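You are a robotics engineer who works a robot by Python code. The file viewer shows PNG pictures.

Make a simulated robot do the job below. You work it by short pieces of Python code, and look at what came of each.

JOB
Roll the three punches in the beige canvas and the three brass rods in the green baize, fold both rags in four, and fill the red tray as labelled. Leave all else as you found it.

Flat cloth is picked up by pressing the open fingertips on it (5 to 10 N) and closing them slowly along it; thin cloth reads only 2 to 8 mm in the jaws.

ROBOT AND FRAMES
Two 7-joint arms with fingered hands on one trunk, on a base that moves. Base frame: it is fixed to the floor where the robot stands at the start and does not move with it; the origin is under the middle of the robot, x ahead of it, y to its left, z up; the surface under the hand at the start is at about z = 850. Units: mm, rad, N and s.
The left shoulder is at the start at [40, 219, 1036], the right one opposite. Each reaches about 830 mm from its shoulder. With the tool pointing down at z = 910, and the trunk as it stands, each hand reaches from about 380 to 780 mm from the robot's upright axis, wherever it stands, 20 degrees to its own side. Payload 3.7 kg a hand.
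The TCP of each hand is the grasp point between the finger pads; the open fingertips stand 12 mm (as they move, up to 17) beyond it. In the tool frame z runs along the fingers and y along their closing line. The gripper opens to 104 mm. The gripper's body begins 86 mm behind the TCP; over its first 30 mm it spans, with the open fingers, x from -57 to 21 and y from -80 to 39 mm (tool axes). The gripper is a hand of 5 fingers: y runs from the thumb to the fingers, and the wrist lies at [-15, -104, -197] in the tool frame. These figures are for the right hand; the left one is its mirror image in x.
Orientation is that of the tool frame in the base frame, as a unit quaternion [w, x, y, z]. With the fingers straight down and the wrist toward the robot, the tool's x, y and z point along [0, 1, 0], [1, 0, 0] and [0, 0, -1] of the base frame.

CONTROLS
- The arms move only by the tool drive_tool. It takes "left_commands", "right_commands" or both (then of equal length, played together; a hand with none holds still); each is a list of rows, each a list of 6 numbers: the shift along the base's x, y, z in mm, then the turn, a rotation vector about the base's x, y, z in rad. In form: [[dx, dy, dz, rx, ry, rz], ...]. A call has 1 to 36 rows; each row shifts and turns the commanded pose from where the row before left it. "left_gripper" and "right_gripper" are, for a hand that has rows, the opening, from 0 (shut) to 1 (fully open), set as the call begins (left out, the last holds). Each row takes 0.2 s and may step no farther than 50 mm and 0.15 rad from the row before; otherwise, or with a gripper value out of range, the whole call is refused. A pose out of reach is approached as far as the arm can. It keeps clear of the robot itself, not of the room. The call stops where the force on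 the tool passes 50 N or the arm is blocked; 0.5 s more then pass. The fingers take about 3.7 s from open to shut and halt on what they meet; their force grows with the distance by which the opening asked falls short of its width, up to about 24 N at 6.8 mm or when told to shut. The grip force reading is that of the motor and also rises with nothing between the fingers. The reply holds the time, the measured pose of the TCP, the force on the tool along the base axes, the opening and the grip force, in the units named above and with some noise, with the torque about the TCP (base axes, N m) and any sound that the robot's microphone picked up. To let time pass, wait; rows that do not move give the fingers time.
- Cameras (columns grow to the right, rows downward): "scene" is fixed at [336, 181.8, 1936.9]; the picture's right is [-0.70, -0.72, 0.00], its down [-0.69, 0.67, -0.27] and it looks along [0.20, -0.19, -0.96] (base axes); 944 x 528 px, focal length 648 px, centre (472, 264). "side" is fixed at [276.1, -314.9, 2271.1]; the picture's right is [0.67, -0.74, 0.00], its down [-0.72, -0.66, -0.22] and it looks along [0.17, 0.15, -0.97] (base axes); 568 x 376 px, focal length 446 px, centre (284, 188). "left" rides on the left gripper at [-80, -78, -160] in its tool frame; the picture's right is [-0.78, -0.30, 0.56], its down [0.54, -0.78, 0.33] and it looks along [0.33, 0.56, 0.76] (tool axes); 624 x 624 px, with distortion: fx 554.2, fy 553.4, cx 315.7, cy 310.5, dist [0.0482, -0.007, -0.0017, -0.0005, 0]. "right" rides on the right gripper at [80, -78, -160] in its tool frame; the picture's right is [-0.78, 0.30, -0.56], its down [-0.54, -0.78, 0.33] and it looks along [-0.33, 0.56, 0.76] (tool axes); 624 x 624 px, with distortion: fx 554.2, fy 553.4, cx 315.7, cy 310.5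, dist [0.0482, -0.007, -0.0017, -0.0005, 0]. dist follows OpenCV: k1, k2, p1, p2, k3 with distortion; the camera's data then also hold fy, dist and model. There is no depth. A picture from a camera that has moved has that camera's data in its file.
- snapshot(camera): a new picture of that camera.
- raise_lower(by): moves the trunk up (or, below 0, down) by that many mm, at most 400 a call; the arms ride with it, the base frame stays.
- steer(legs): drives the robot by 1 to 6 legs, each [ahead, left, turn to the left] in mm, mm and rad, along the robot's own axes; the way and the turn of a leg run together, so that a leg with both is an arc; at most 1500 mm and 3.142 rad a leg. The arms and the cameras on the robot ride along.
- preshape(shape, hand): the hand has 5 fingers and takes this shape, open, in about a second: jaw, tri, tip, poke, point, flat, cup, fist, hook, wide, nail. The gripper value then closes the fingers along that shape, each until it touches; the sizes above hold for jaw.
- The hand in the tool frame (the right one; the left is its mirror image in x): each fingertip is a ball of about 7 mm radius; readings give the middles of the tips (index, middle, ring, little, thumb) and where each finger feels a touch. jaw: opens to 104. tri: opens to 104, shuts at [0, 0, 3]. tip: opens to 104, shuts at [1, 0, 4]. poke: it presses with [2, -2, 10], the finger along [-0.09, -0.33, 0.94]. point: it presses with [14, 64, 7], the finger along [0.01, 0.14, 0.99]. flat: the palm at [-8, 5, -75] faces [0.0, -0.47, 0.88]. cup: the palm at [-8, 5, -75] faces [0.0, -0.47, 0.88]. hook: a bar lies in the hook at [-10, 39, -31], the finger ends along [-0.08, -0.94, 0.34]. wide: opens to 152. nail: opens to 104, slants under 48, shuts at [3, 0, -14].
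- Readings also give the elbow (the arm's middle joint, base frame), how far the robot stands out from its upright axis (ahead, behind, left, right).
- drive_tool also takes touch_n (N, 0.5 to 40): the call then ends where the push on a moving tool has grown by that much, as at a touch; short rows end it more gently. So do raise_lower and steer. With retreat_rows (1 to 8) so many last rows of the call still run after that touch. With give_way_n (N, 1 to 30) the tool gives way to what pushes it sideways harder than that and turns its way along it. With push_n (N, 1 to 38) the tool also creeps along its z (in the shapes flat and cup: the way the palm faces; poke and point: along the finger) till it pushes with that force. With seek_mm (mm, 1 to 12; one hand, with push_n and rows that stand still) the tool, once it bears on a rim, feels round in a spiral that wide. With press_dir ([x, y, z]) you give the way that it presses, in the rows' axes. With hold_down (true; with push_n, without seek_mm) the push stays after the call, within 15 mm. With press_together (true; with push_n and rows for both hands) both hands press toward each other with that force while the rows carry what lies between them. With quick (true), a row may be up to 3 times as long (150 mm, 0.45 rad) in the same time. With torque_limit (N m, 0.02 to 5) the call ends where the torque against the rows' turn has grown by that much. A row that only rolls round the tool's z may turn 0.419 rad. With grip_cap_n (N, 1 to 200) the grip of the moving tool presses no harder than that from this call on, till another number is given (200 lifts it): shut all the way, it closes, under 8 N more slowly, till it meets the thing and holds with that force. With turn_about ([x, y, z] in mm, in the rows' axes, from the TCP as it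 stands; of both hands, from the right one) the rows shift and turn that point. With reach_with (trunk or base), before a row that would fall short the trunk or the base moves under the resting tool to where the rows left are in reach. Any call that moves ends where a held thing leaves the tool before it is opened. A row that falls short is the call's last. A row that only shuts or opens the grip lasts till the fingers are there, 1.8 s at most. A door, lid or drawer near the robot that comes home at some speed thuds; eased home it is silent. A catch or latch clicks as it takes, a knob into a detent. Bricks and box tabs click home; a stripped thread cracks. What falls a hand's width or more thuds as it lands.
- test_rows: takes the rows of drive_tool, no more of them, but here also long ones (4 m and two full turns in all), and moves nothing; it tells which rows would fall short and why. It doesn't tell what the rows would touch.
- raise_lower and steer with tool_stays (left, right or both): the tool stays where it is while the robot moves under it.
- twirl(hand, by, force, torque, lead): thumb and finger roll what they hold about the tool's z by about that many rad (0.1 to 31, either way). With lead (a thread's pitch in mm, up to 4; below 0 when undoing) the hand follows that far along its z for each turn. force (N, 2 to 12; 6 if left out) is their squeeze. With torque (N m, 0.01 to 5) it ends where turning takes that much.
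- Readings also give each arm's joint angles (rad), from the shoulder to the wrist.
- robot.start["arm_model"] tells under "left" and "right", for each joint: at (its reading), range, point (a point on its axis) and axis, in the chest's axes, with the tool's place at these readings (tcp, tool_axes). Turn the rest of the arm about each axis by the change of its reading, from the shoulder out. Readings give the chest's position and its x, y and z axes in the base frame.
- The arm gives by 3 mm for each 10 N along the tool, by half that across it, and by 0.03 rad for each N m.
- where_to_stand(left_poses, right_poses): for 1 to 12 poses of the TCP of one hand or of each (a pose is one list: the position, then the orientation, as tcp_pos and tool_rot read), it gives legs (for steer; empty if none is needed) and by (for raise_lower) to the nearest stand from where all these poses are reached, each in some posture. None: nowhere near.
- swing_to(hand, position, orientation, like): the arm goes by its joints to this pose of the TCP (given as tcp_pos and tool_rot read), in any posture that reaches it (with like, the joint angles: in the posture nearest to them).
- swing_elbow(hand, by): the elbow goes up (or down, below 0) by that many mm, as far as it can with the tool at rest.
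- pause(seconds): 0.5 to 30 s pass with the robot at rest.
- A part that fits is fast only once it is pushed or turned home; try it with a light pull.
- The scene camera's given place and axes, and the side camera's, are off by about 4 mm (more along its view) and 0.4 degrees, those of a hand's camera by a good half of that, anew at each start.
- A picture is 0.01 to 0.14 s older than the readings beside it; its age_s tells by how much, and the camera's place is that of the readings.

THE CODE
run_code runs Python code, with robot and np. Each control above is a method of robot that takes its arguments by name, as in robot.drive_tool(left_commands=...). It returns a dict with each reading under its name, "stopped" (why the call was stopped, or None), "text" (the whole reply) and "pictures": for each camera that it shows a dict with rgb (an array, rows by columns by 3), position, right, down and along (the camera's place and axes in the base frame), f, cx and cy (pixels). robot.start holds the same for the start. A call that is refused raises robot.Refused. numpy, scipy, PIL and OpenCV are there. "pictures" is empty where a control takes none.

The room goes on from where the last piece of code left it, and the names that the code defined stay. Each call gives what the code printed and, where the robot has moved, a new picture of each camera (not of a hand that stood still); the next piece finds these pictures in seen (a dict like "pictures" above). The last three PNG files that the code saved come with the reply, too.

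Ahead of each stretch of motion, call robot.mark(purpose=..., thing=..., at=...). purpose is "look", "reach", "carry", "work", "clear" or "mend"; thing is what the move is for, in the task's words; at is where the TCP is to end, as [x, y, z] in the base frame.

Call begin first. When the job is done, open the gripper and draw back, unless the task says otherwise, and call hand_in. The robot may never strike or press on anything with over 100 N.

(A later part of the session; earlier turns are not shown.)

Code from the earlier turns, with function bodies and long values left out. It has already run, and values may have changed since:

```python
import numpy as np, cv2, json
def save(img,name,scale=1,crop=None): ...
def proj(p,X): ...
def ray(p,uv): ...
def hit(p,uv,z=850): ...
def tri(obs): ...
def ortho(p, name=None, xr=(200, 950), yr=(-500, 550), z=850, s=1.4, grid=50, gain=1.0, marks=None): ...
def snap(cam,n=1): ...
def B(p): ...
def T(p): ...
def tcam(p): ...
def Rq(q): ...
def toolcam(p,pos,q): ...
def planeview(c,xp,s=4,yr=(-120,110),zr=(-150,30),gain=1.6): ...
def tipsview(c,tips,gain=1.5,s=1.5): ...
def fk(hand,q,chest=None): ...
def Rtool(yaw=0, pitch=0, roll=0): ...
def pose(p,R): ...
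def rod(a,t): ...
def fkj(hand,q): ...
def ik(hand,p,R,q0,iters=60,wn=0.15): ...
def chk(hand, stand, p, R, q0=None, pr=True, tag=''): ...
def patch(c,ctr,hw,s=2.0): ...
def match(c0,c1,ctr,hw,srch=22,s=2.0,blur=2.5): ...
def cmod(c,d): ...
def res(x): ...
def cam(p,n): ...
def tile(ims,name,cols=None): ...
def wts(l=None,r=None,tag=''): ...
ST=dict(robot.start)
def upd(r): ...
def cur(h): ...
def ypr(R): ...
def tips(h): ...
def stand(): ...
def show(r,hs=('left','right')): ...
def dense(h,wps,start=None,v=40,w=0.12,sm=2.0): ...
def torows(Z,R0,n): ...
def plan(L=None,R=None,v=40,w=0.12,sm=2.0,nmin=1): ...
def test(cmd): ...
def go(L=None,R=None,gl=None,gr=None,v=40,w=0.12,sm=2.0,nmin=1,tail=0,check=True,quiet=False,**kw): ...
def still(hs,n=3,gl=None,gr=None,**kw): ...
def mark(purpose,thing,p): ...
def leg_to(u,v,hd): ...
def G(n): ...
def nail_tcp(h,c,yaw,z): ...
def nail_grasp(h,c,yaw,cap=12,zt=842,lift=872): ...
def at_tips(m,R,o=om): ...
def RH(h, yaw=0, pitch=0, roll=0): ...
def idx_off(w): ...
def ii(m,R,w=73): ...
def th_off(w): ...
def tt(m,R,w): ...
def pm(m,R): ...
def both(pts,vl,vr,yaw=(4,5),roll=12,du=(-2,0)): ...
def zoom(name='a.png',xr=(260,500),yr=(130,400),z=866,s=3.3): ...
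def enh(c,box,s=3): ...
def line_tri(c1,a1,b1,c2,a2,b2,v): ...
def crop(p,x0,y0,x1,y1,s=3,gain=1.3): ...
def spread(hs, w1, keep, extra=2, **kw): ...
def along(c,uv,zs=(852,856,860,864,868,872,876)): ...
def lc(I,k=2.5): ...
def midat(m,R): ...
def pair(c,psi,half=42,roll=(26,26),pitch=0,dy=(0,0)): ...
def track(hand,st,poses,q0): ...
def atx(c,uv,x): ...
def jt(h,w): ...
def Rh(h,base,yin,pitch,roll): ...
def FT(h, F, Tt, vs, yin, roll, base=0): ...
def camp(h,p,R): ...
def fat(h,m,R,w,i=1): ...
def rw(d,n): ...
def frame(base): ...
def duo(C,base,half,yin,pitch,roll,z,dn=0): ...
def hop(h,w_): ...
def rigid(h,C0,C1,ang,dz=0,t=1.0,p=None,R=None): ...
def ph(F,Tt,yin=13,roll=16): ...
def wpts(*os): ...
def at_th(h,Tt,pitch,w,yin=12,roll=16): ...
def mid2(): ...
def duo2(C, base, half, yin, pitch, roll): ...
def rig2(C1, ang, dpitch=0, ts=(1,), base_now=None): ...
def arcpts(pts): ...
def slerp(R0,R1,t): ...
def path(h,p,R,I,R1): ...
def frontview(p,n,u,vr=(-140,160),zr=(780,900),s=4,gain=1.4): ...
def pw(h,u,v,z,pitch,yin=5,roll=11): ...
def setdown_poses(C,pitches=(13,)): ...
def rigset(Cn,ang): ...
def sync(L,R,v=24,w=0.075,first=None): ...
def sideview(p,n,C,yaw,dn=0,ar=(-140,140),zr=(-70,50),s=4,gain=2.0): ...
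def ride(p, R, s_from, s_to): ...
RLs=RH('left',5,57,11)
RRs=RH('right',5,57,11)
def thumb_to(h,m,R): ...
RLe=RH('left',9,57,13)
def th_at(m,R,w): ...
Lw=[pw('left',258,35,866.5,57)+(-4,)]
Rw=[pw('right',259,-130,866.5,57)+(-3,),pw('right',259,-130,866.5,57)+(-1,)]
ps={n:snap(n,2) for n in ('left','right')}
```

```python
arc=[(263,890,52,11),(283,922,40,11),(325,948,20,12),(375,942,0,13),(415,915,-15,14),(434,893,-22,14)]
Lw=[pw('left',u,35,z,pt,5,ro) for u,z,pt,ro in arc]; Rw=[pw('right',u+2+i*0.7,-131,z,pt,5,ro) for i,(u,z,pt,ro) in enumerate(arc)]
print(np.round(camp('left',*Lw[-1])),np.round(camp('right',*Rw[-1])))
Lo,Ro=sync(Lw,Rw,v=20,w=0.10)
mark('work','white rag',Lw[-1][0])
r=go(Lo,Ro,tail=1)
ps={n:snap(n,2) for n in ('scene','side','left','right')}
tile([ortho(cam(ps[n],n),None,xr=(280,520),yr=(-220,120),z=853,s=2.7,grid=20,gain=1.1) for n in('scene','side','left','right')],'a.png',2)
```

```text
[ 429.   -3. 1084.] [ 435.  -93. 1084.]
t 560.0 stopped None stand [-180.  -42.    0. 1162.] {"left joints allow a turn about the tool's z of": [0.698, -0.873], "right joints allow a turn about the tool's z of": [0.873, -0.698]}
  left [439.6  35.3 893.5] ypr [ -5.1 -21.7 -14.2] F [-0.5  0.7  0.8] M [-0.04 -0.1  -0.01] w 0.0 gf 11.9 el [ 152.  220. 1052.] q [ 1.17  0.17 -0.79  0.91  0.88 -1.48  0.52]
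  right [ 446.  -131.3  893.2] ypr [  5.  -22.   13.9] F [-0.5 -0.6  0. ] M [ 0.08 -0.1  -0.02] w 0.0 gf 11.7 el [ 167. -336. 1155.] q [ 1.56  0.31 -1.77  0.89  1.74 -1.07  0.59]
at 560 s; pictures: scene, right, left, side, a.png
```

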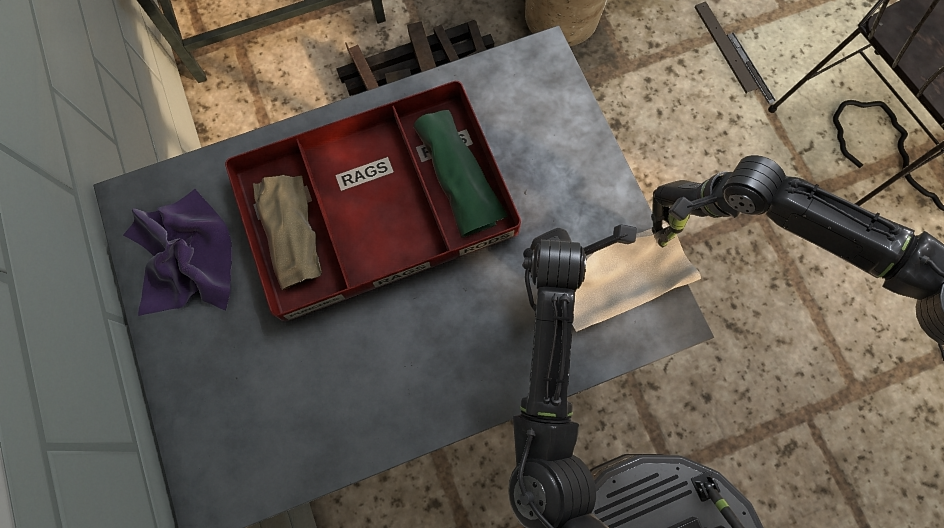

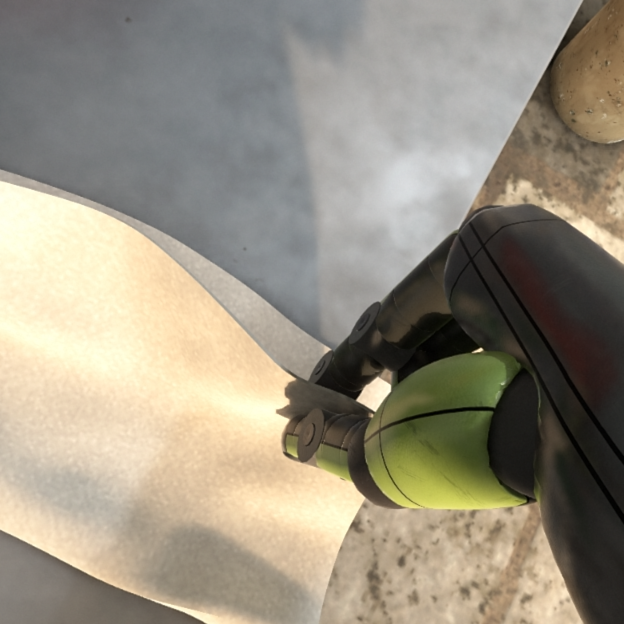

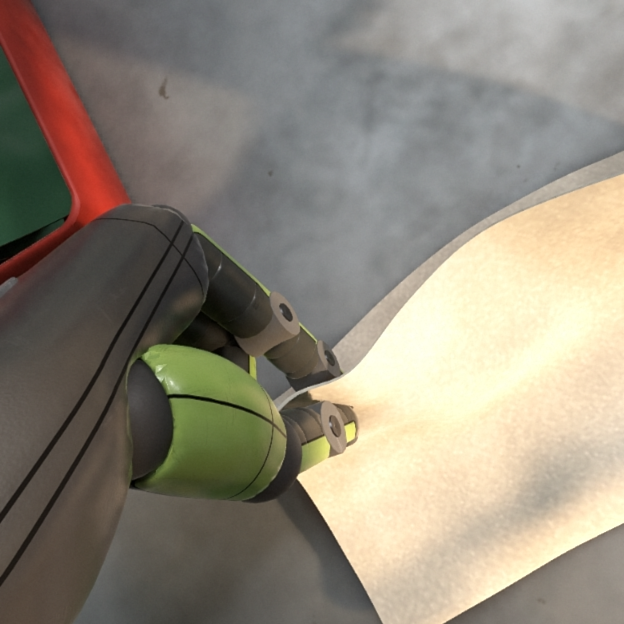

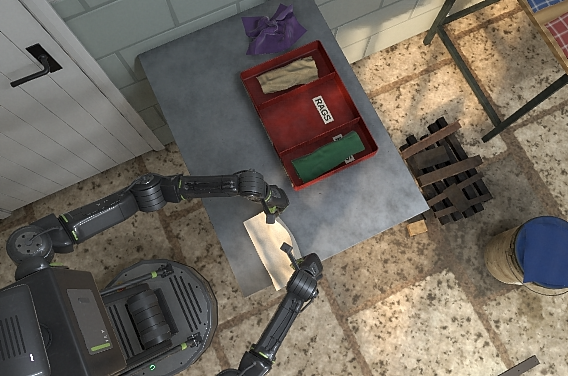

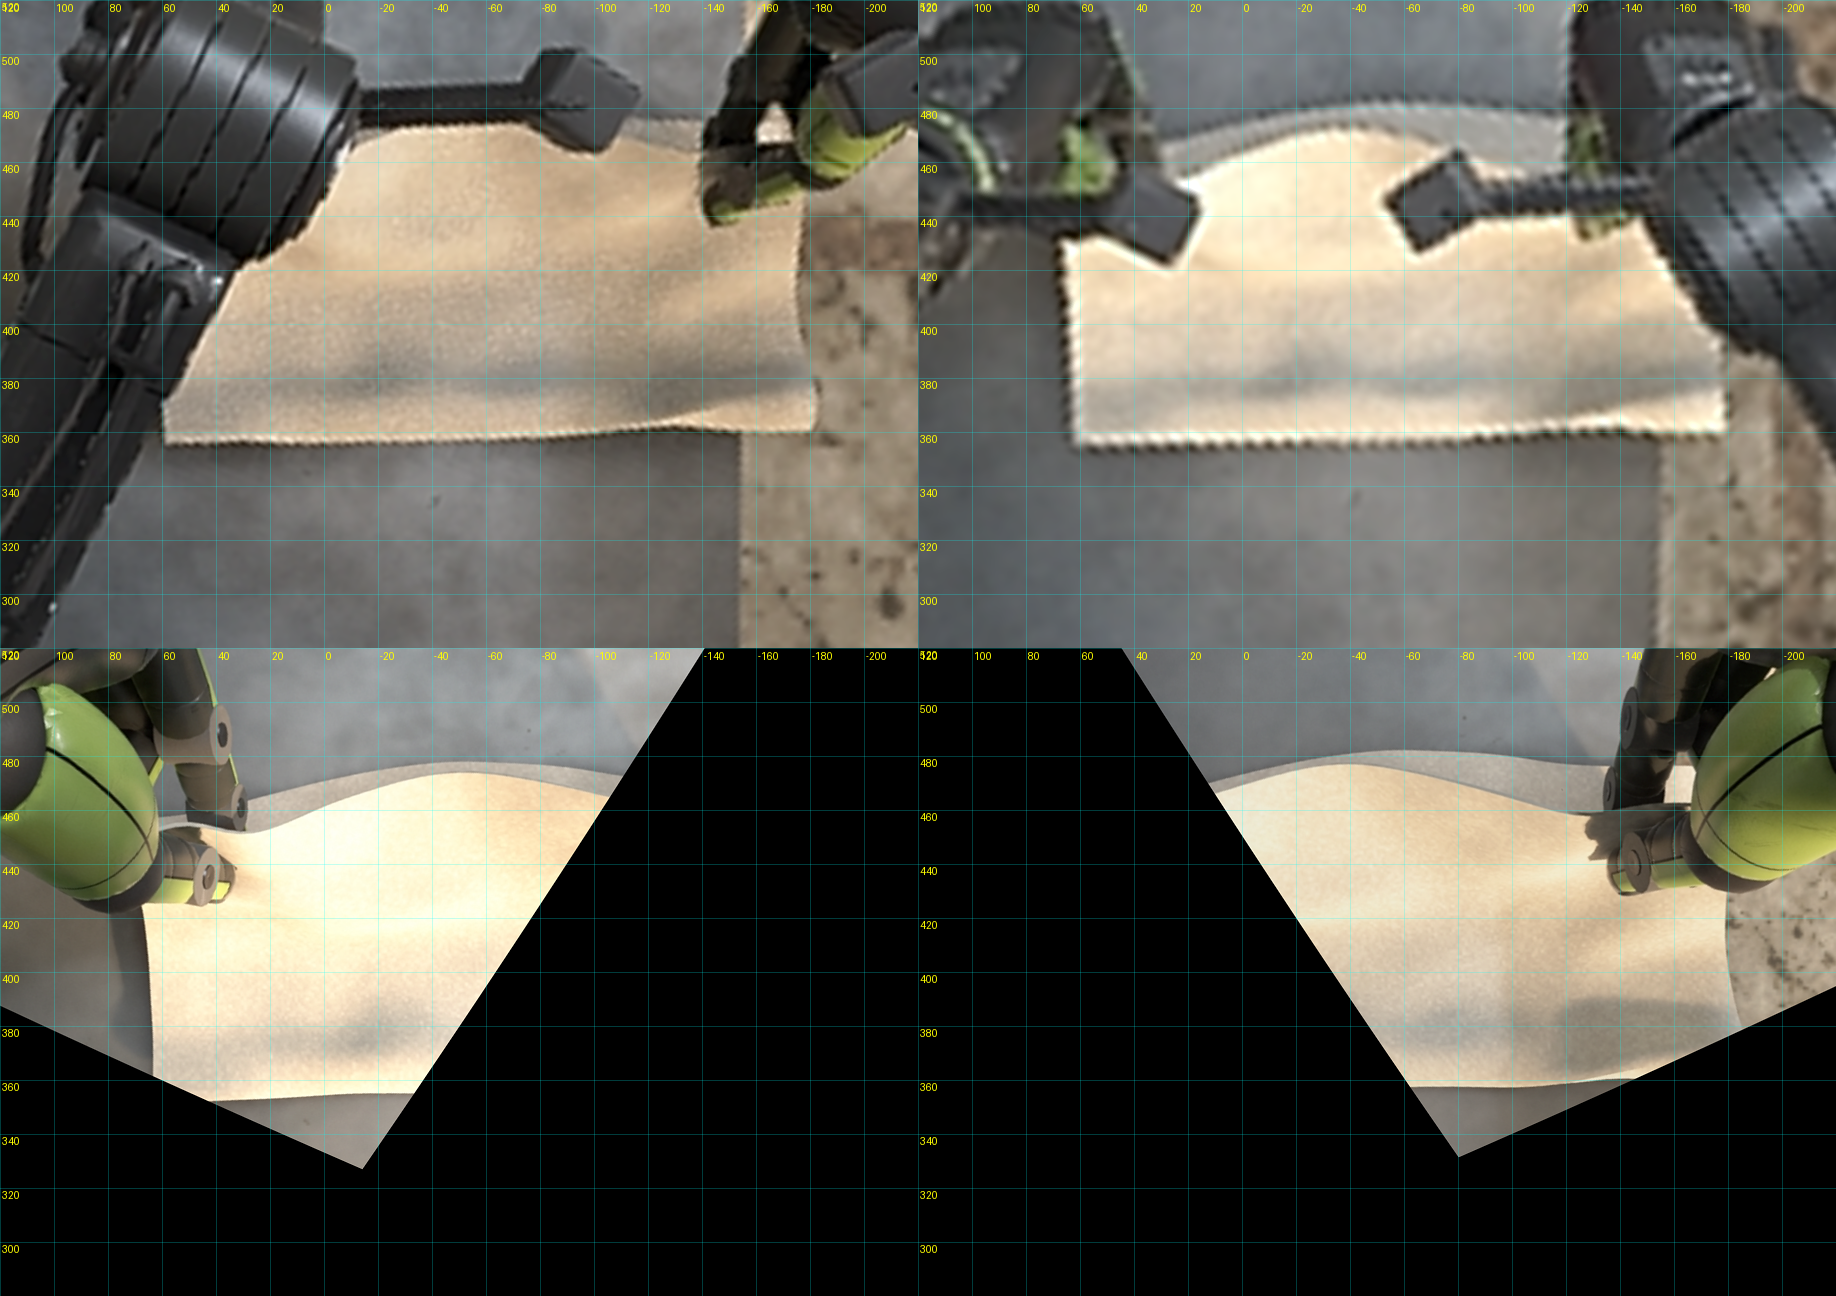

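```python
Lw=[pw('left',443,33,877,-24,5,14)+(8,)]; Rw=[pw('right',451,-131,876,-24,5,14)+(8,)]
mark('work','white rag',Lw[-1][0])
r=go(Lw,Rw,sm=1.0,quiet=True)
Lw=[pw('left',445,33,879,-24,5,14)+(-3,),pw('left',470,33,884,-18,5,14)+(-3,),pw('left',486,45,915,-8,5,13)+(-2.5,)]
Rw=[pw('right',453,-131,878,-24,5,14)+(-3,),pw('right',482,-131,883,-18,5,14)+(-3,),pw('right',496,-150,915,-8,12,13)+(-2.5,)]
mark('clear','white rag',Lw[-1][0])
r=go(Lw,Rw,gl=24/104,gr=24/104,sm=1.5)
ps={n:snap(n,2) for n in ('scene','side','left','right')}
tile([ortho(cam(ps[n],n),None,xr=(280,520),yr=(-220,120),z=856,s=2.7,grid=20,gain=1.0) for n in('scene','side','left','right')],'a.png',2)
```

```text
t 565.0 stopped None stand [-180.  -42.    0. 1162.] {"left joints allow a turn about the tool's z of": [0.698, -0.873], "right joints allow a turn about the tool's z of": [0.873, -0.524]}
  left [490.7  45.  916.5] ypr [ -4.8  -8.2 -12.9] F [-0.2  0.7  0.2] M [-0.07 -0.02 -0.03] w 26.2 gf 0.0 el [ 153.  226. 1058.] q [ 1.19  0.19 -0.78  0.92  0.8  -1.29  0.47]
  right [ 500.4 -149.8  917.3] ypr [11.9 -8.  13.1] F [-0.4 -0.4 -0.1] M [ 0.04 -0.06  0.  ] w 25.2 gf 0.1 el [ 166. -341. 1157.] q [ 1.57  0.33 -1.74  0.81  1.74 -0.89  0.34]
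at 565 s; pictures: scene, right, left, side, a.png
```

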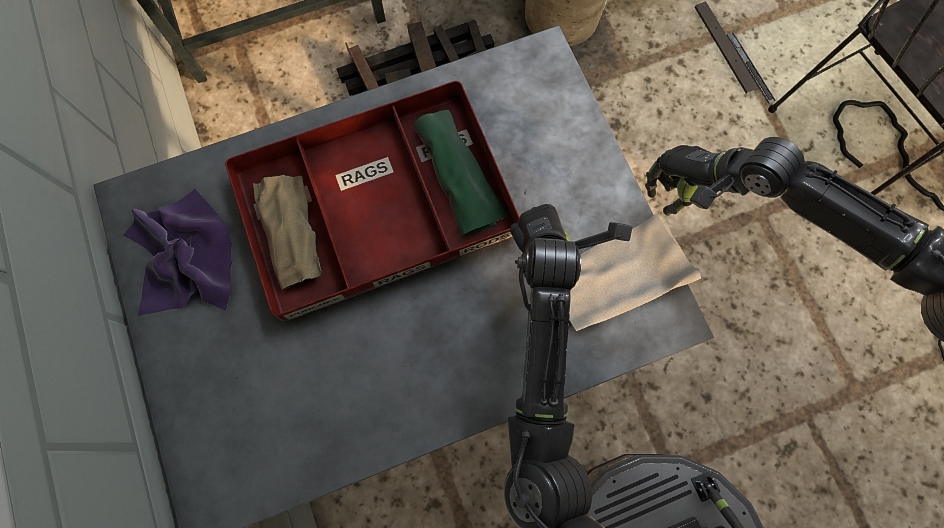

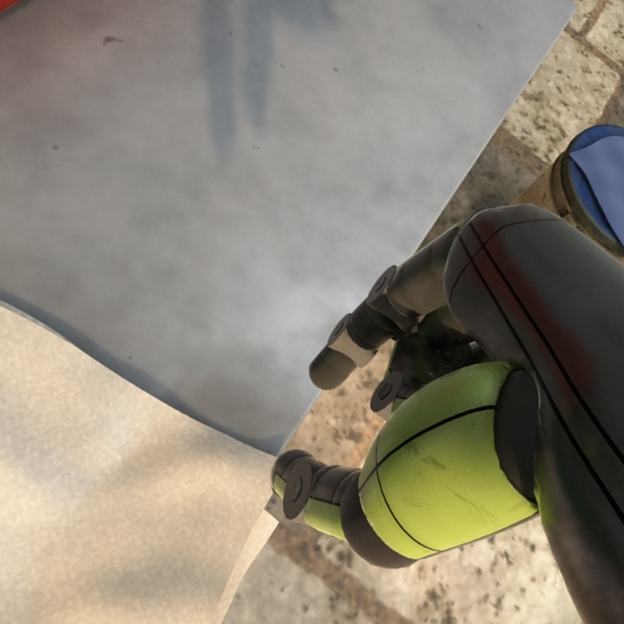

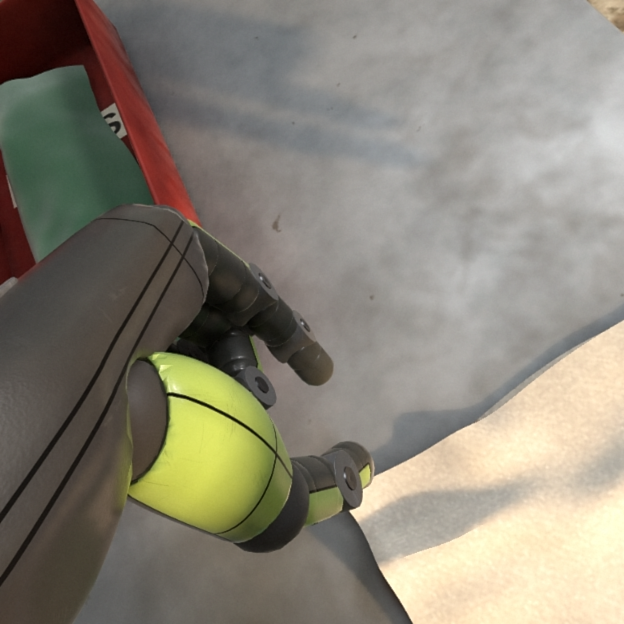

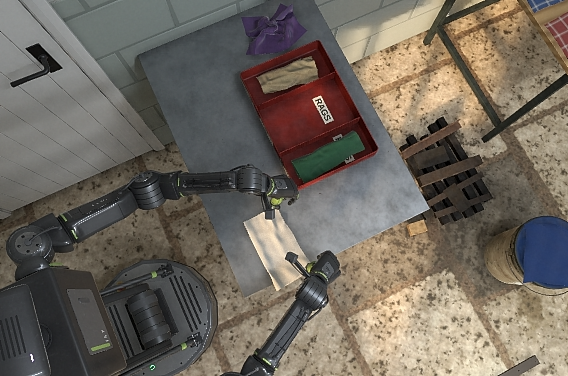

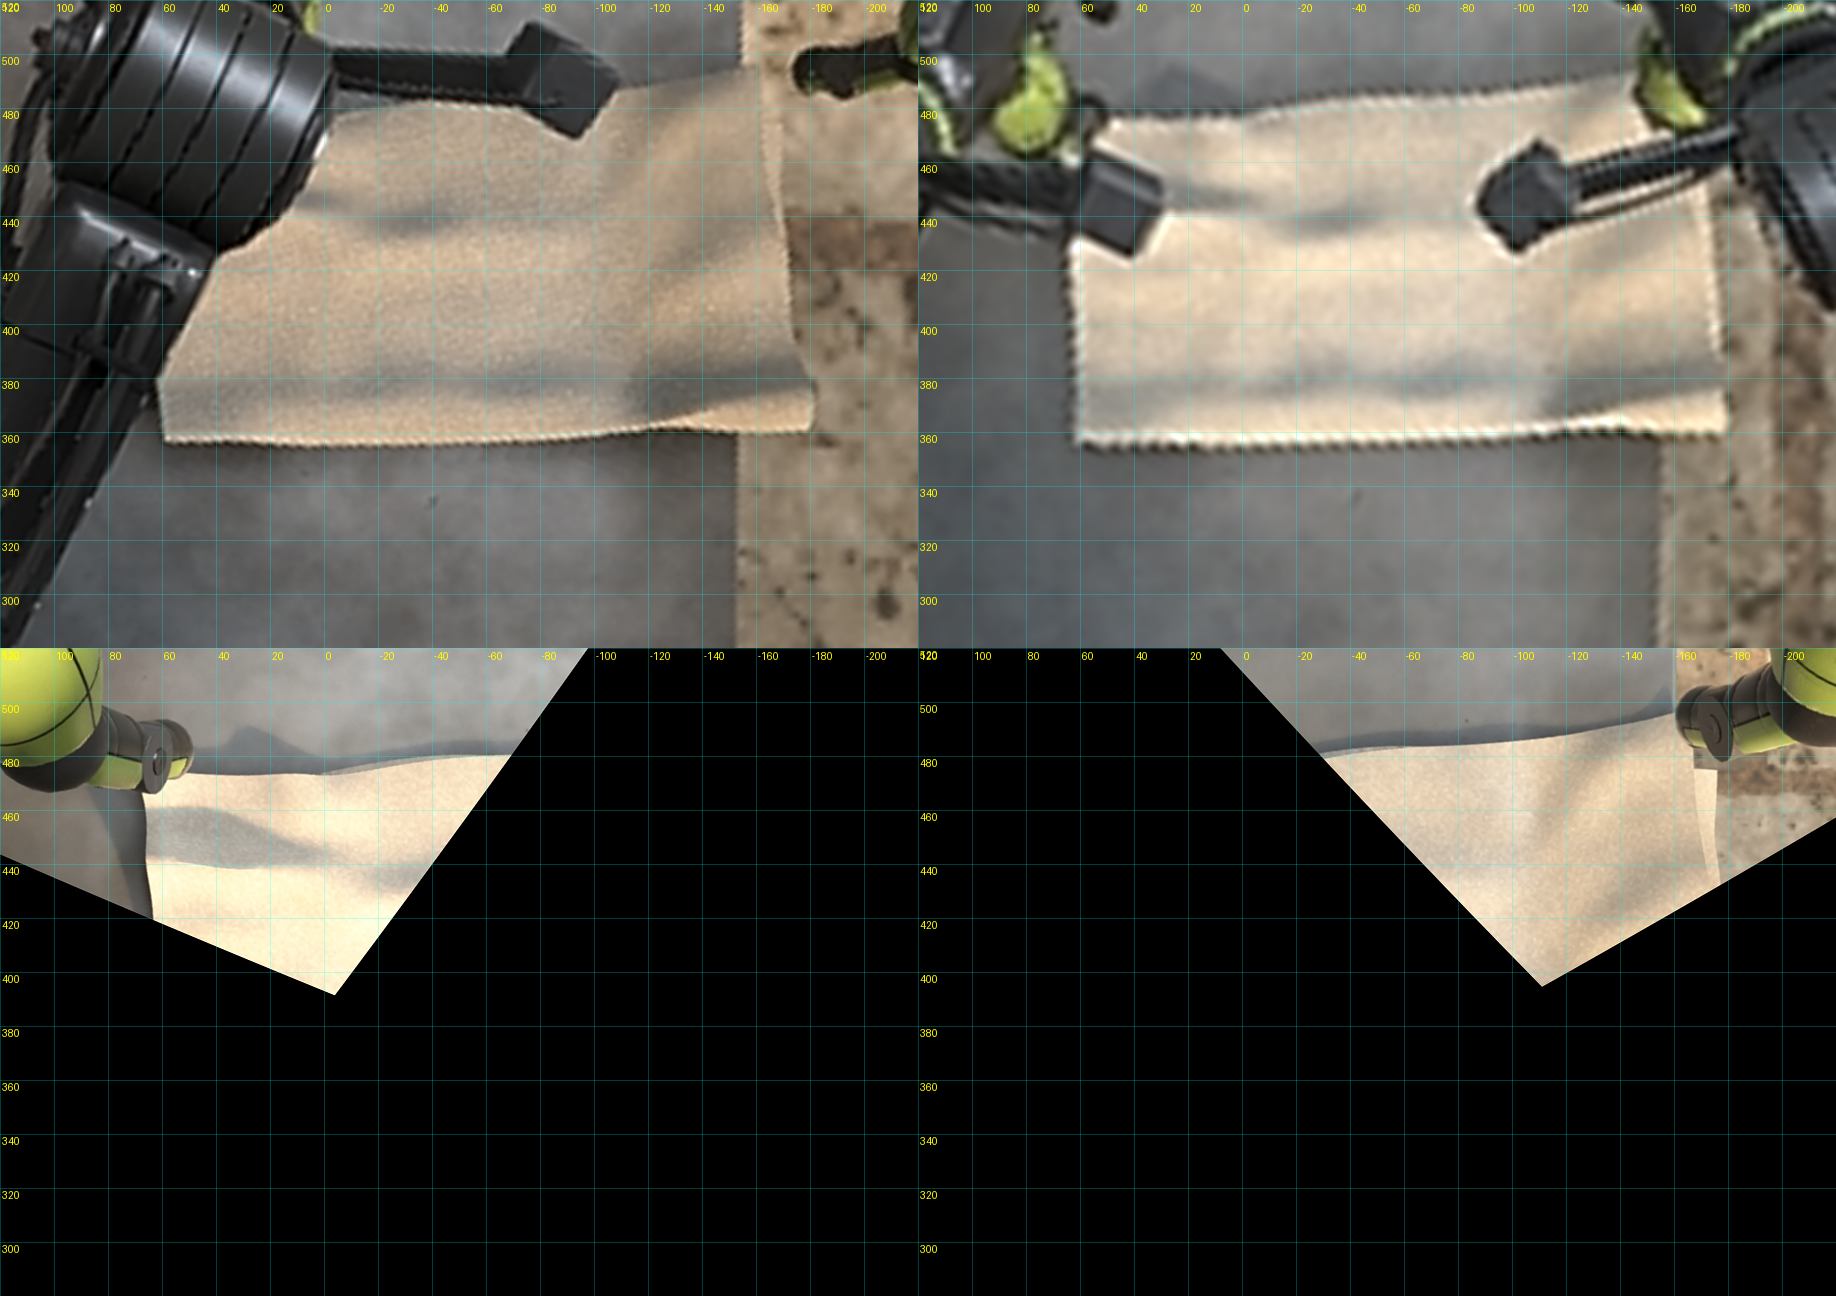

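```python
qR=np.array(ST['right_joint angles']); qL=np.array(ST['left_joint angles'])
for st in [(-180,-42,0,1160),(-100,-120,0,1160),(-100,-170,5,1160),(-100,-220,8,1160),(-60,-160,10,1160)]:
    print(st)
    poses=[(np.array([520,-230,920.]),RH('right',40,10,8)),(np.array([440,-215,880.]),RH('right',70,40,4)),th_at((422,-195,815),RH('right',88,57,0),50),th_at((422,-165,861),RH('right',88,57,0),22),pw('right',422,-110,960,35,88,0),pw('right',422,-60,1110,30,60,0),pw('right',422,-60,1130,30,10,0)]
    for (ep,mg,el,q),(p,R) in zip(track('right',st,poses,qR),poses): print('   ',np.round(p),'err %.1f mg %.2f'%(ep,mg),np.round(el),np.round(q,2))
```

```text
(-180, -42, 0, 1160)
    [ 520. -230.  920.] err 0.0 mg 0.60 [ 151. -378. 1100.] [ 1.34  0.44 -1.18  0.64  1.82 -0.96 -0.7 ]
    [ 440. -215.  880.] err 0.0 mg 0.61 [ 108. -382. 1000.] [ 0.93  0.42 -0.46  0.64  1.97 -1.35 -1.54]
    [ 423. -179.  844.] err 42.5 mg 0.27 [ 123. -340.  998.] [ 0.95  0.27 -0.33  0.3   2.04 -1.7  -1.89]
    [ 422. -157.  878.] err 24.6 mg 0.27 [ 132. -329. 1009.] [ 0.99  0.23 -0.27  0.3   1.98 -1.68 -1.84]
    [ 422. -107.  965.] err 0.0 mg 0.55 [ 141. -338. 1030.] [ 1.07  0.28 -0.51  0.79  1.81 -1.46 -1.34]
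    [ 424.  -57. 1115.] err 0.0 mg 0.80 [ 145. -371. 1069.] [ 1.2   0.39 -0.68  1.43  1.39 -1.08 -0.32]
    [ 425.  -59. 1135.] err 0.0 mg 0.55 [ 162. -347. 1104.] [ 1.34  0.33 -0.98  1.76  0.42 -1.46  0.91]
(-100, -120, 0, 1160)
    [ 520. -230.  920.] err 0.0 mg 1.05 [ 201. -516. 1113.] [ 1.38  0.65 -1.48  1.32  1.64 -0.7  -0.09]
    [ 440. -215.  880.] err 0.0 mg 0.85 [ 116. -504.  952.] [ 0.63  0.58 -0.6   1.34  2.02 -0.98 -1.25]
    [ 423. -179.  844.] err 0.0 mg 0.51 [ 143. -409.  925.] [ 0.64  0.24 -0.3   0.83  2.02 -1.5  -1.72]
    [ 422. -157.  878.] err 0.0 mg 0.56 [ 137. -400.  918.] [ 0.61  0.21 -0.25  0.99  1.96 -1.44 -1.58]
    [ 422. -107.  965.] err 0.0 mg 0.70 [ 179. -422.  967.] [ 0.83  0.3  -0.54  1.37  1.69 -1.26 -1.  ]
    [ 424.  -57. 1115.] err 0.0 mg 0.71 [ 226. -424. 1048.] [ 1.14  0.31 -0.73  1.75  1.12 -1.12  0.06]
    [ 425.  -59. 1135.] err 0.0 mg 0.33 [ 256. -379. 1144.] [ 1.49  0.18 -1.18  1.89  0.44 -1.68  1.2 ]
(-100, -170, 5, 1160)
    [ 520. -230.  920.] err 0.0 mg 1.01 [ 229. -550. 1122.] [ 1.42  0.69 -1.55  1.42  1.5  -0.65  0.14]
    [ 440. -215.  880.] err 0.0 mg 0.86 [ 135. -551.  953.] [ 0.59  0.64 -0.64  1.47  2.   -0.81 -1.18]
    [ 423. -179.  844.] err 0.0 mg 0.63 [ 142. -442.  906.] [ 0.54  0.25 -0.26  0.99  2.   -1.38 -1.67]
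    [ 422. -157.  878.] err 0.0 mg 0.61 [ 140. -430.  902.] [ 0.53  0.2  -0.22  1.13  1.92 -1.34 -1.53]
    [ 422. -107.  965.] err 0.0 mg 0.70 [ 197. -447.  958.] [ 0.79  0.3  -0.52  1.44  1.61 -1.19 -0.92]
    [ 424.  -57. 1115.] err 0.0 mg 0.68 [ 252. -434. 1044.] [ 1.13  0.28 -0.73  1.77  0.99 -1.15  0.16]
    [ 425.  -59. 1135.] err 0.0 mg 0.26 [ 278. -377. 1145.] [ 1.5   0.12 -1.19  1.82  0.39 -1.74  1.23]
(-100, -220, 8, 1160)
    [ 520. -230.  920.] err 0.0 mg 0.98 [ 254. -573. 1126.] [ 1.44  0.66 -1.59  1.45  1.37 -0.63  0.33]
    [ 440. -215.  880.] err 0.0 mg 0.89 [ 158. -589.  957.] [ 0.61  0.65 -0.74  1.53  1.97 -0.67 -1.11]
    [ 423. -179.  844.] err 0.0 mg 0.63 [ 147. -472.  899.] [ 0.51  0.22 -0.28  1.06  1.99 -1.28 -1.65]
    [ 422. -157.  878.] err 0.0 mg 0.57 [ 147. -457.  897.] [ 0.51  0.17 -0.24  1.17  1.88 -1.25 -1.52]
    [ 422. -107.  965.] err 0.0 mg 0.66 [ 213. -470.  957.] [ 0.8   0.26 -0.55  1.44  1.54 -1.12 -0.86]
    [ 424.  -57. 1115.] err 0.0 mg 0.62 [ 269. -444. 1048.] [ 1.16  0.22 -0.77  1.72  0.89 -1.14  0.23]
    [ 425.  -59. 1135.] err 0.0 mg 0.25 [ 285. -378. 1149.] [ 1.51  0.03 -1.21  1.71  0.35 -1.76  1.25]
(-60, -160, 10, 1160)
    [ 520. -230.  920.] err 0.0 mg 0.80 [ 259. -575. 1133.] [ 1.44  0.94 -1.61  1.72  1.34 -0.61  0.37]
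    [ 440. -215.  880.] err 0.0 mg 0.80 [ 152. -580.  964.] [ 0.36  0.85 -0.54  1.72  2.06 -0.69 -1.17]
    [ 423. -179.  844.] err 0.0 mg 0.69 [ 142. -458.  882.] [ 0.29  0.36 -0.15  1.31  2.03 -1.32 -1.59]
    [ 422. -157.  878.] err 0.0 mg 0.70 [ 143. -440.  877.] [ 0.3   0.3  -0.1   1.43  1.92 -1.3  -1.45]
    [ 422. -107.  965.] err 0.0 mg 0.78 [ 220. -463.  933.] [ 0.61  0.44 -0.41  1.73  1.57 -1.17 -0.78]
    [ 424.  -57. 1115.] err 0.0 mg 0.50 [ 300. -434. 1028.] [ 1.05  0.4  -0.65  2.02  0.93 -1.25  0.3 ]
    [ 425.  -59. 1135.] err 0.0 mg 0.20 [ 332. -383. 1213.] [ 1.73  0.28 -1.4   2.03  0.62 -1.81  1.54]
at 565 s; pictures: none, as the robot has not moved
```

```python
mark('reach','white rag',(594,-213,917))
r=upd(robot.steer(legs=[leg_to(-95,-165,5)])); show(r)
pl,Rl=cur('left'); pr_,Rr=cur('right')
RS=RH('right',88,57,0); w=55
Rw=[(np.array([520,-238,915.]),RH('right',42,12,8),40),(np.array([445,-222,875.]),RH('right',72,42,3),40),th_at((424,-205,812),RS,w)+(30,)]
Lw=[(np.array([500,-20,960.]),slerp(Rl,RH('left',10,25,5),0.35),40),(np.array([420,30,1010.]),slerp(Rl,RH('left',10,25,5),0.75),40),(np.array([380,70,1030.]),RH('left',10,25,5),40)]
Lo,Ro=sync(Lw,Rw,w=0.125)
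mark('reach','white rag',Rw[-1][0])
r=go(Lo,Ro,gr=w/104,tail=1)
print(np.round(tips('right')[[0,1,4]],1))
ps={n:snap(n,2) for n in ('scene','side','right')}
tile([ortho(cam(ps[n],n),None,xr=(320,520),yr=(-240,100),z=856,s=2.7,grid=20,gain=1.0) for n in('scene','side')],'a.png',2)
```

```text
t 567.0 stopped None stand [ -97. -165.    5. 1162.] {}
  left [564.8 -27.2 916.7] ypr [ -0.1  -8.3 -12.9] F [-0.5  0.8  0.4] M [-0.07 -0.04 -0.02] w 26.2 gf 0.0 el [ 213.  126. 1058.] q [ 1.19  0.19 -0.78  0.92  0.8  -1.29  0.48]
  right [ 590.9 -220.3  916.7] ypr [16.5 -8.  13.1] F [-0.1 -0.8  0.1] M [ 0.11 -0.02  0.03] w 25.2 gf 0.1 el [ 273. -438. 1157.] q [ 1.57  0.33 -1.74  0.81  1.74 -0.89  0.35]
t 571.4 stopped None stand [ -97. -165.    5. 1162.] {"left joints allow a turn about the tool's z of": [3.665, -1.047], "right joints allow a turn about the tool's z of": [1.745, -1.396]}
  left [ 380.9   70.1 1030.1] ypr [-9.9 25.1 -5. ] F [-0.3 -0.1 -1.2] M [-0.04 -0.17  0.06] w 26.2 gf 0.0 el [  31.  320. 1027.] q [ 0.68  0.96 -0.48  2.26  0.75 -1.16  0.7 ]
  right [ 424.7 -187.9  842.9] ypr [87.5 56.8  0.5] F [-0.7 -0.6  0.3] M [-0.06 -0.02 -0.11] w 53.5 gf 0.1 el [ 158. -492.  940.] q [ 0.65  0.45 -0.7   0.98  2.46 -1.22 -1.82]
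[[ 426.  -166.1  868.7]
 [ 430.8 -229.2  865.3]
 [ 424.6 -204.1  811.9]]
at 571 s; pictures: scene, right, left, side, a.png
```

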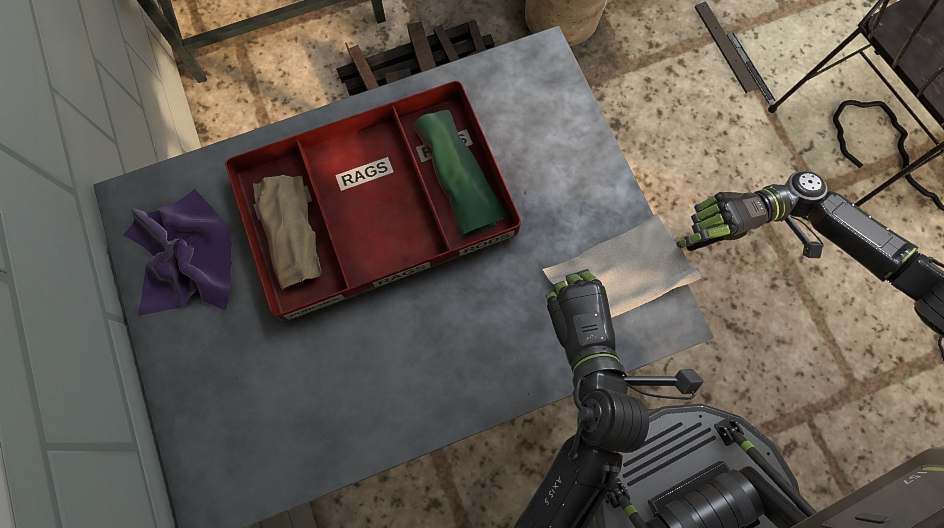

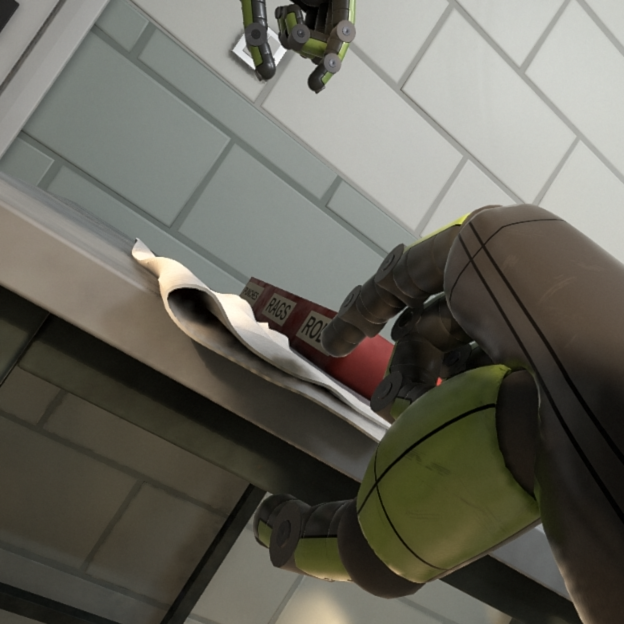

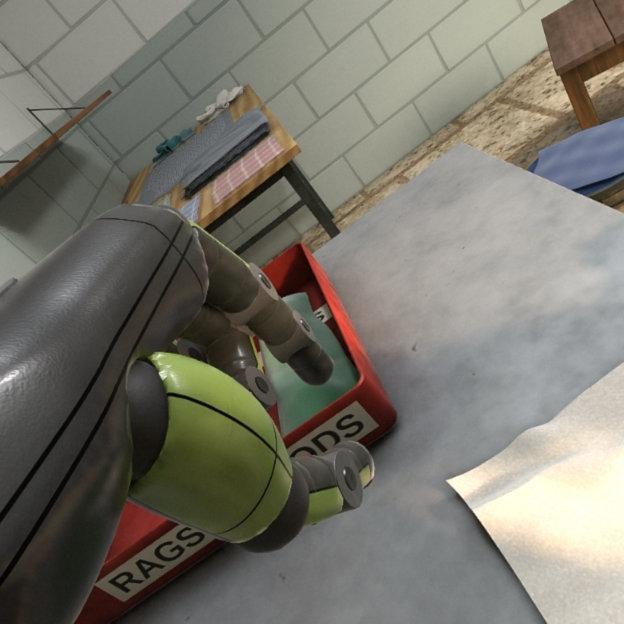

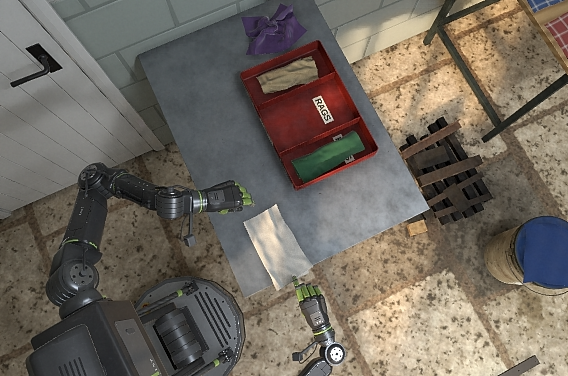

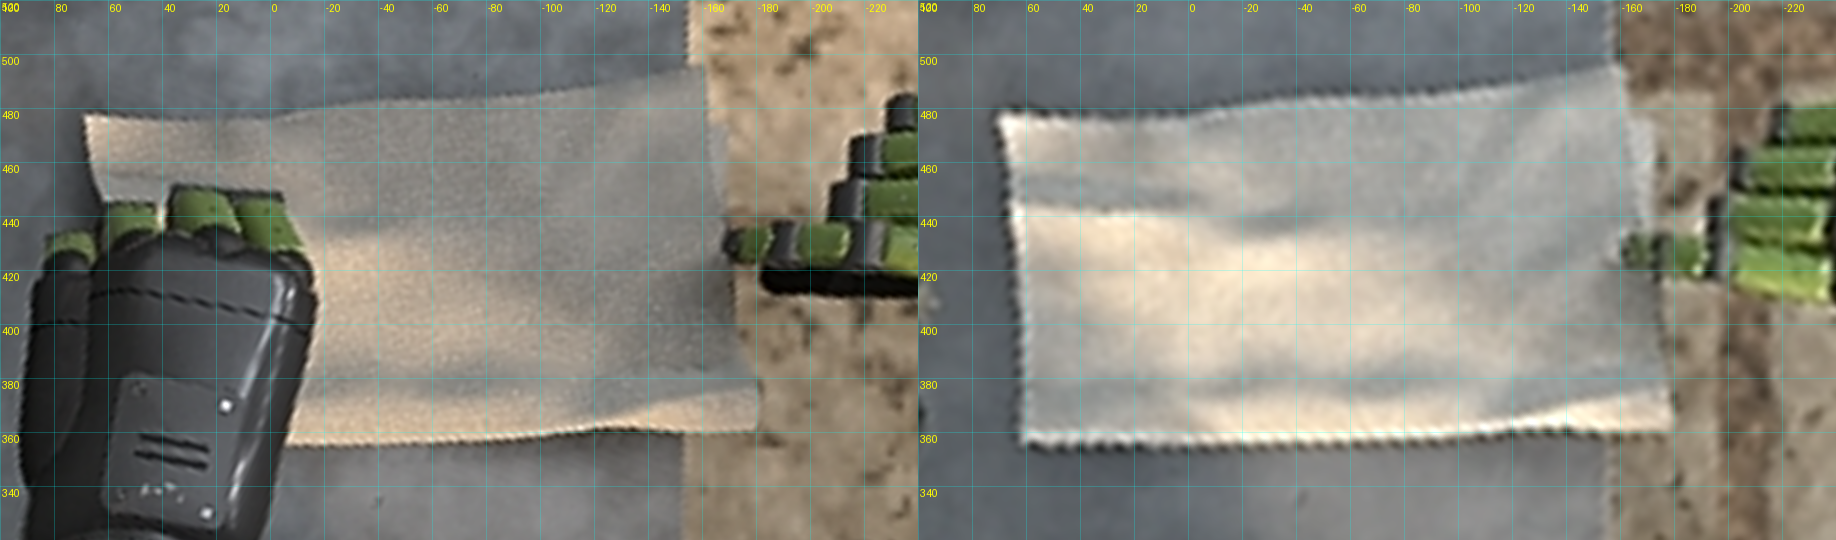

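```python
RS=RH('right',88,57,0)
Rw=[th_at((424,-176,822),RS,48)+(-2,),th_at((424,-164.5,836),RS,38)+(-2,),th_at((424,-163,850),RS,27)+(-2,),th_at((424,-161,858),RS,20)+(-1.5,)]
mark('reach','white rag',Rw[-1][0])
r=go(None,Rw,gr=18/104,tail=0,sm=1.2)
print(np.round(tips('right')[[0,4]],1))
p1=snap('right',2); p2=snap('side',2)
tile([crop(p1,130,280,430,540,3,1.3),ortho(cam(p2,'side'),None,xr=(340,510),yr=(-240,-80),z=862,s=4.5,grid=20,gain=1.0)],'a.png',2)
```

```text
t 573.7 stopped None stand [ -97. -165.    5. 1162.] {"right joints allow a turn about the tool's z of": [1.571, -1.571]}
  right [ 424.5 -153.1  875.1] ypr [88.6 57.2 -0.8] F [-0.7 -0.6 -0.1] M [ 0.01 -0.02 -0.11] w 16.4 gf 0.0 el [ 161. -487.  940.] q [ 0.66  0.44 -0.7   1.11  2.41 -1.11 -1.73]
[[ 424.4 -142.   884.9]
 [ 424.  -159.   858.4]]
at 574 s; pictures: scene, right, side, a.png
```

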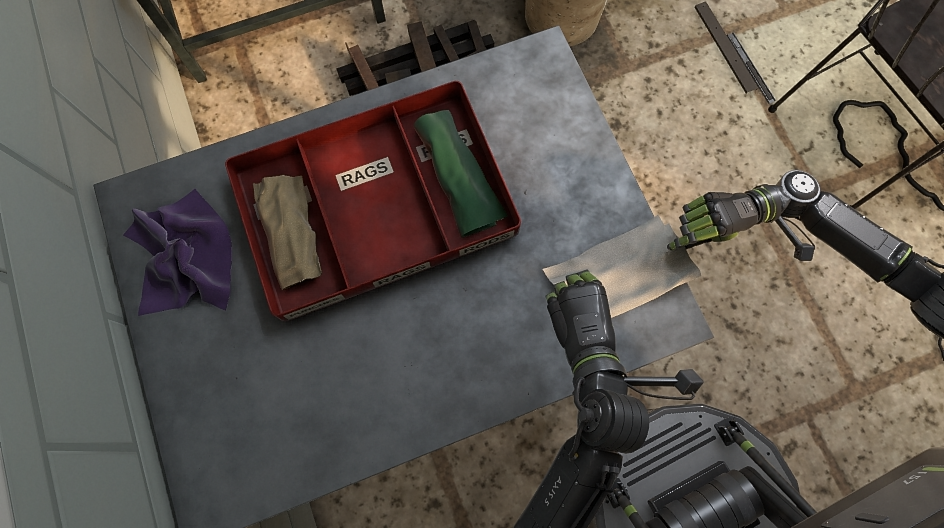

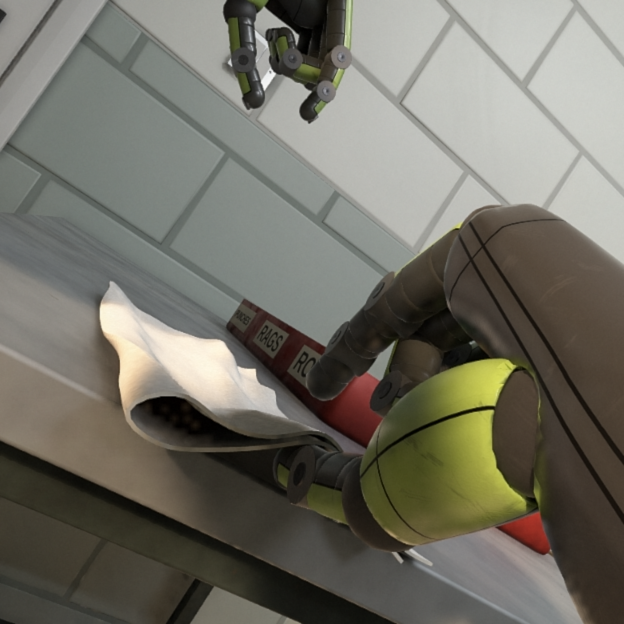

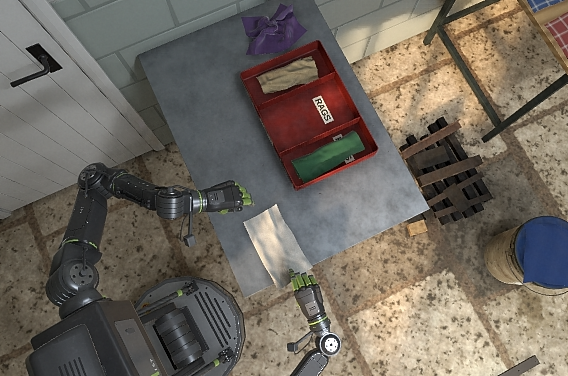

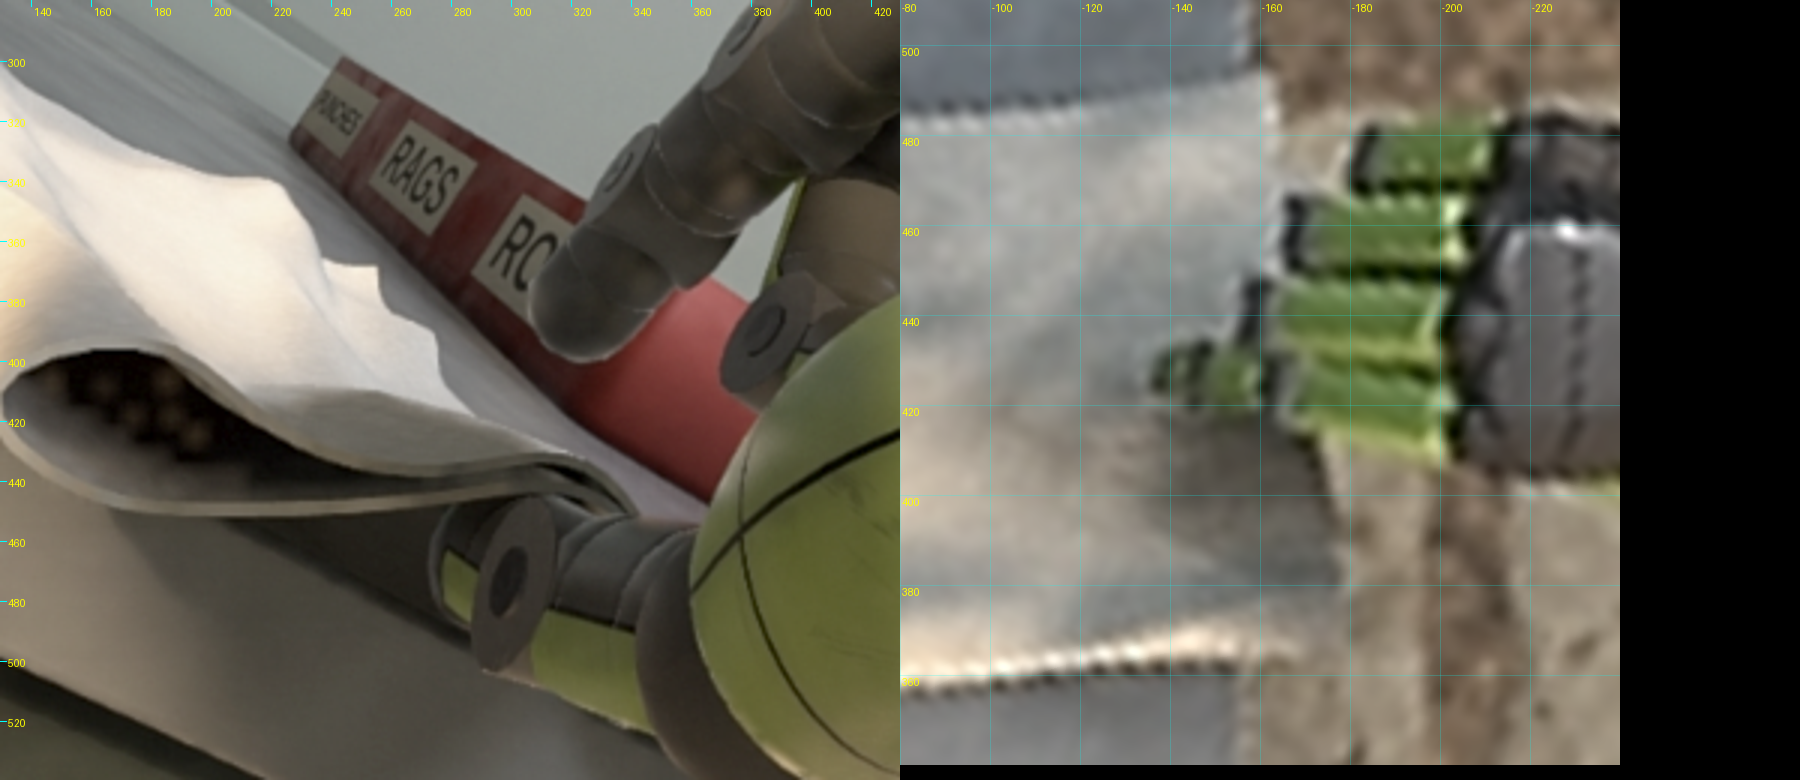

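```python
mark('reach','white rag',(424,-157,869))
r=go(None,[pw('right',424,-157,864.5,57,88,0)+(-3,)],gr=0,grip_cap_n=14,tail=3,sm=1.0)
print(np.round(tips('right')[[0,4]],1))
p0=snap('right',2)
mark('carry','white rag',(424,-85,965))
Rw=[pw('right',424,-152,890,52,88,0)+(14,),pw('right',424,-128,930,42,88,0)+(20,),pw('right',424,-88,965,28,88,0)+(20,)]
r=go(None,Rw,w=0.1,tail=1)
p1=snap('right',2); p2=snap('side',2); p3=snap('left',2)
tile([crop(p0,130,280,430,540,2.5,1.3),ortho(cam(p2,'side'),None,xr=(320,510),yr=(-200,90),z=856,s=3,grid=20,gain=1.0)],'a.png',2)
```

```text
t 575.6 stopped None stand [ -97. -165.    5. 1162.] {'left_mean force': [-0.26, -0.16, -1.07], 'right_mean force': [-0.61, -0.26, 0.19], "right joints allow a turn about the tool's z of": [1.571, -1.571]}
  right [ 423.9 -156.5  869.6] ypr [88.3 57.3  0.1] F [-0.5 -0.4  0.2] M [-0.04 -0.02 -0.06] w 0.0 gf 14.1 el [ 161. -485.  939.] q [ 0.66  0.43 -0.7   1.08  2.42 -1.14 -1.74]
[[ 423.  -147.8  872.8]
 [ 423.8 -157.5  860.8]]
t 578.2 stopped None stand [ -97. -165.    5. 1161.] {"right joints allow a turn about the tool's z of": [0.349, -2.094]}
  right [424.1 -84.6 969.9] ypr [88.  28.  -0.2] F [-0.6 -0.7 -0.1] M [ 0.06 -0.06 -0.07] w 0.0 gf 14.3 el [ 240. -492. 1059.] q [ 1.18  0.5  -1.16  1.43  1.97 -0.83 -0.87]
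at 578 s; pictures: scene, right, side, a.png
```

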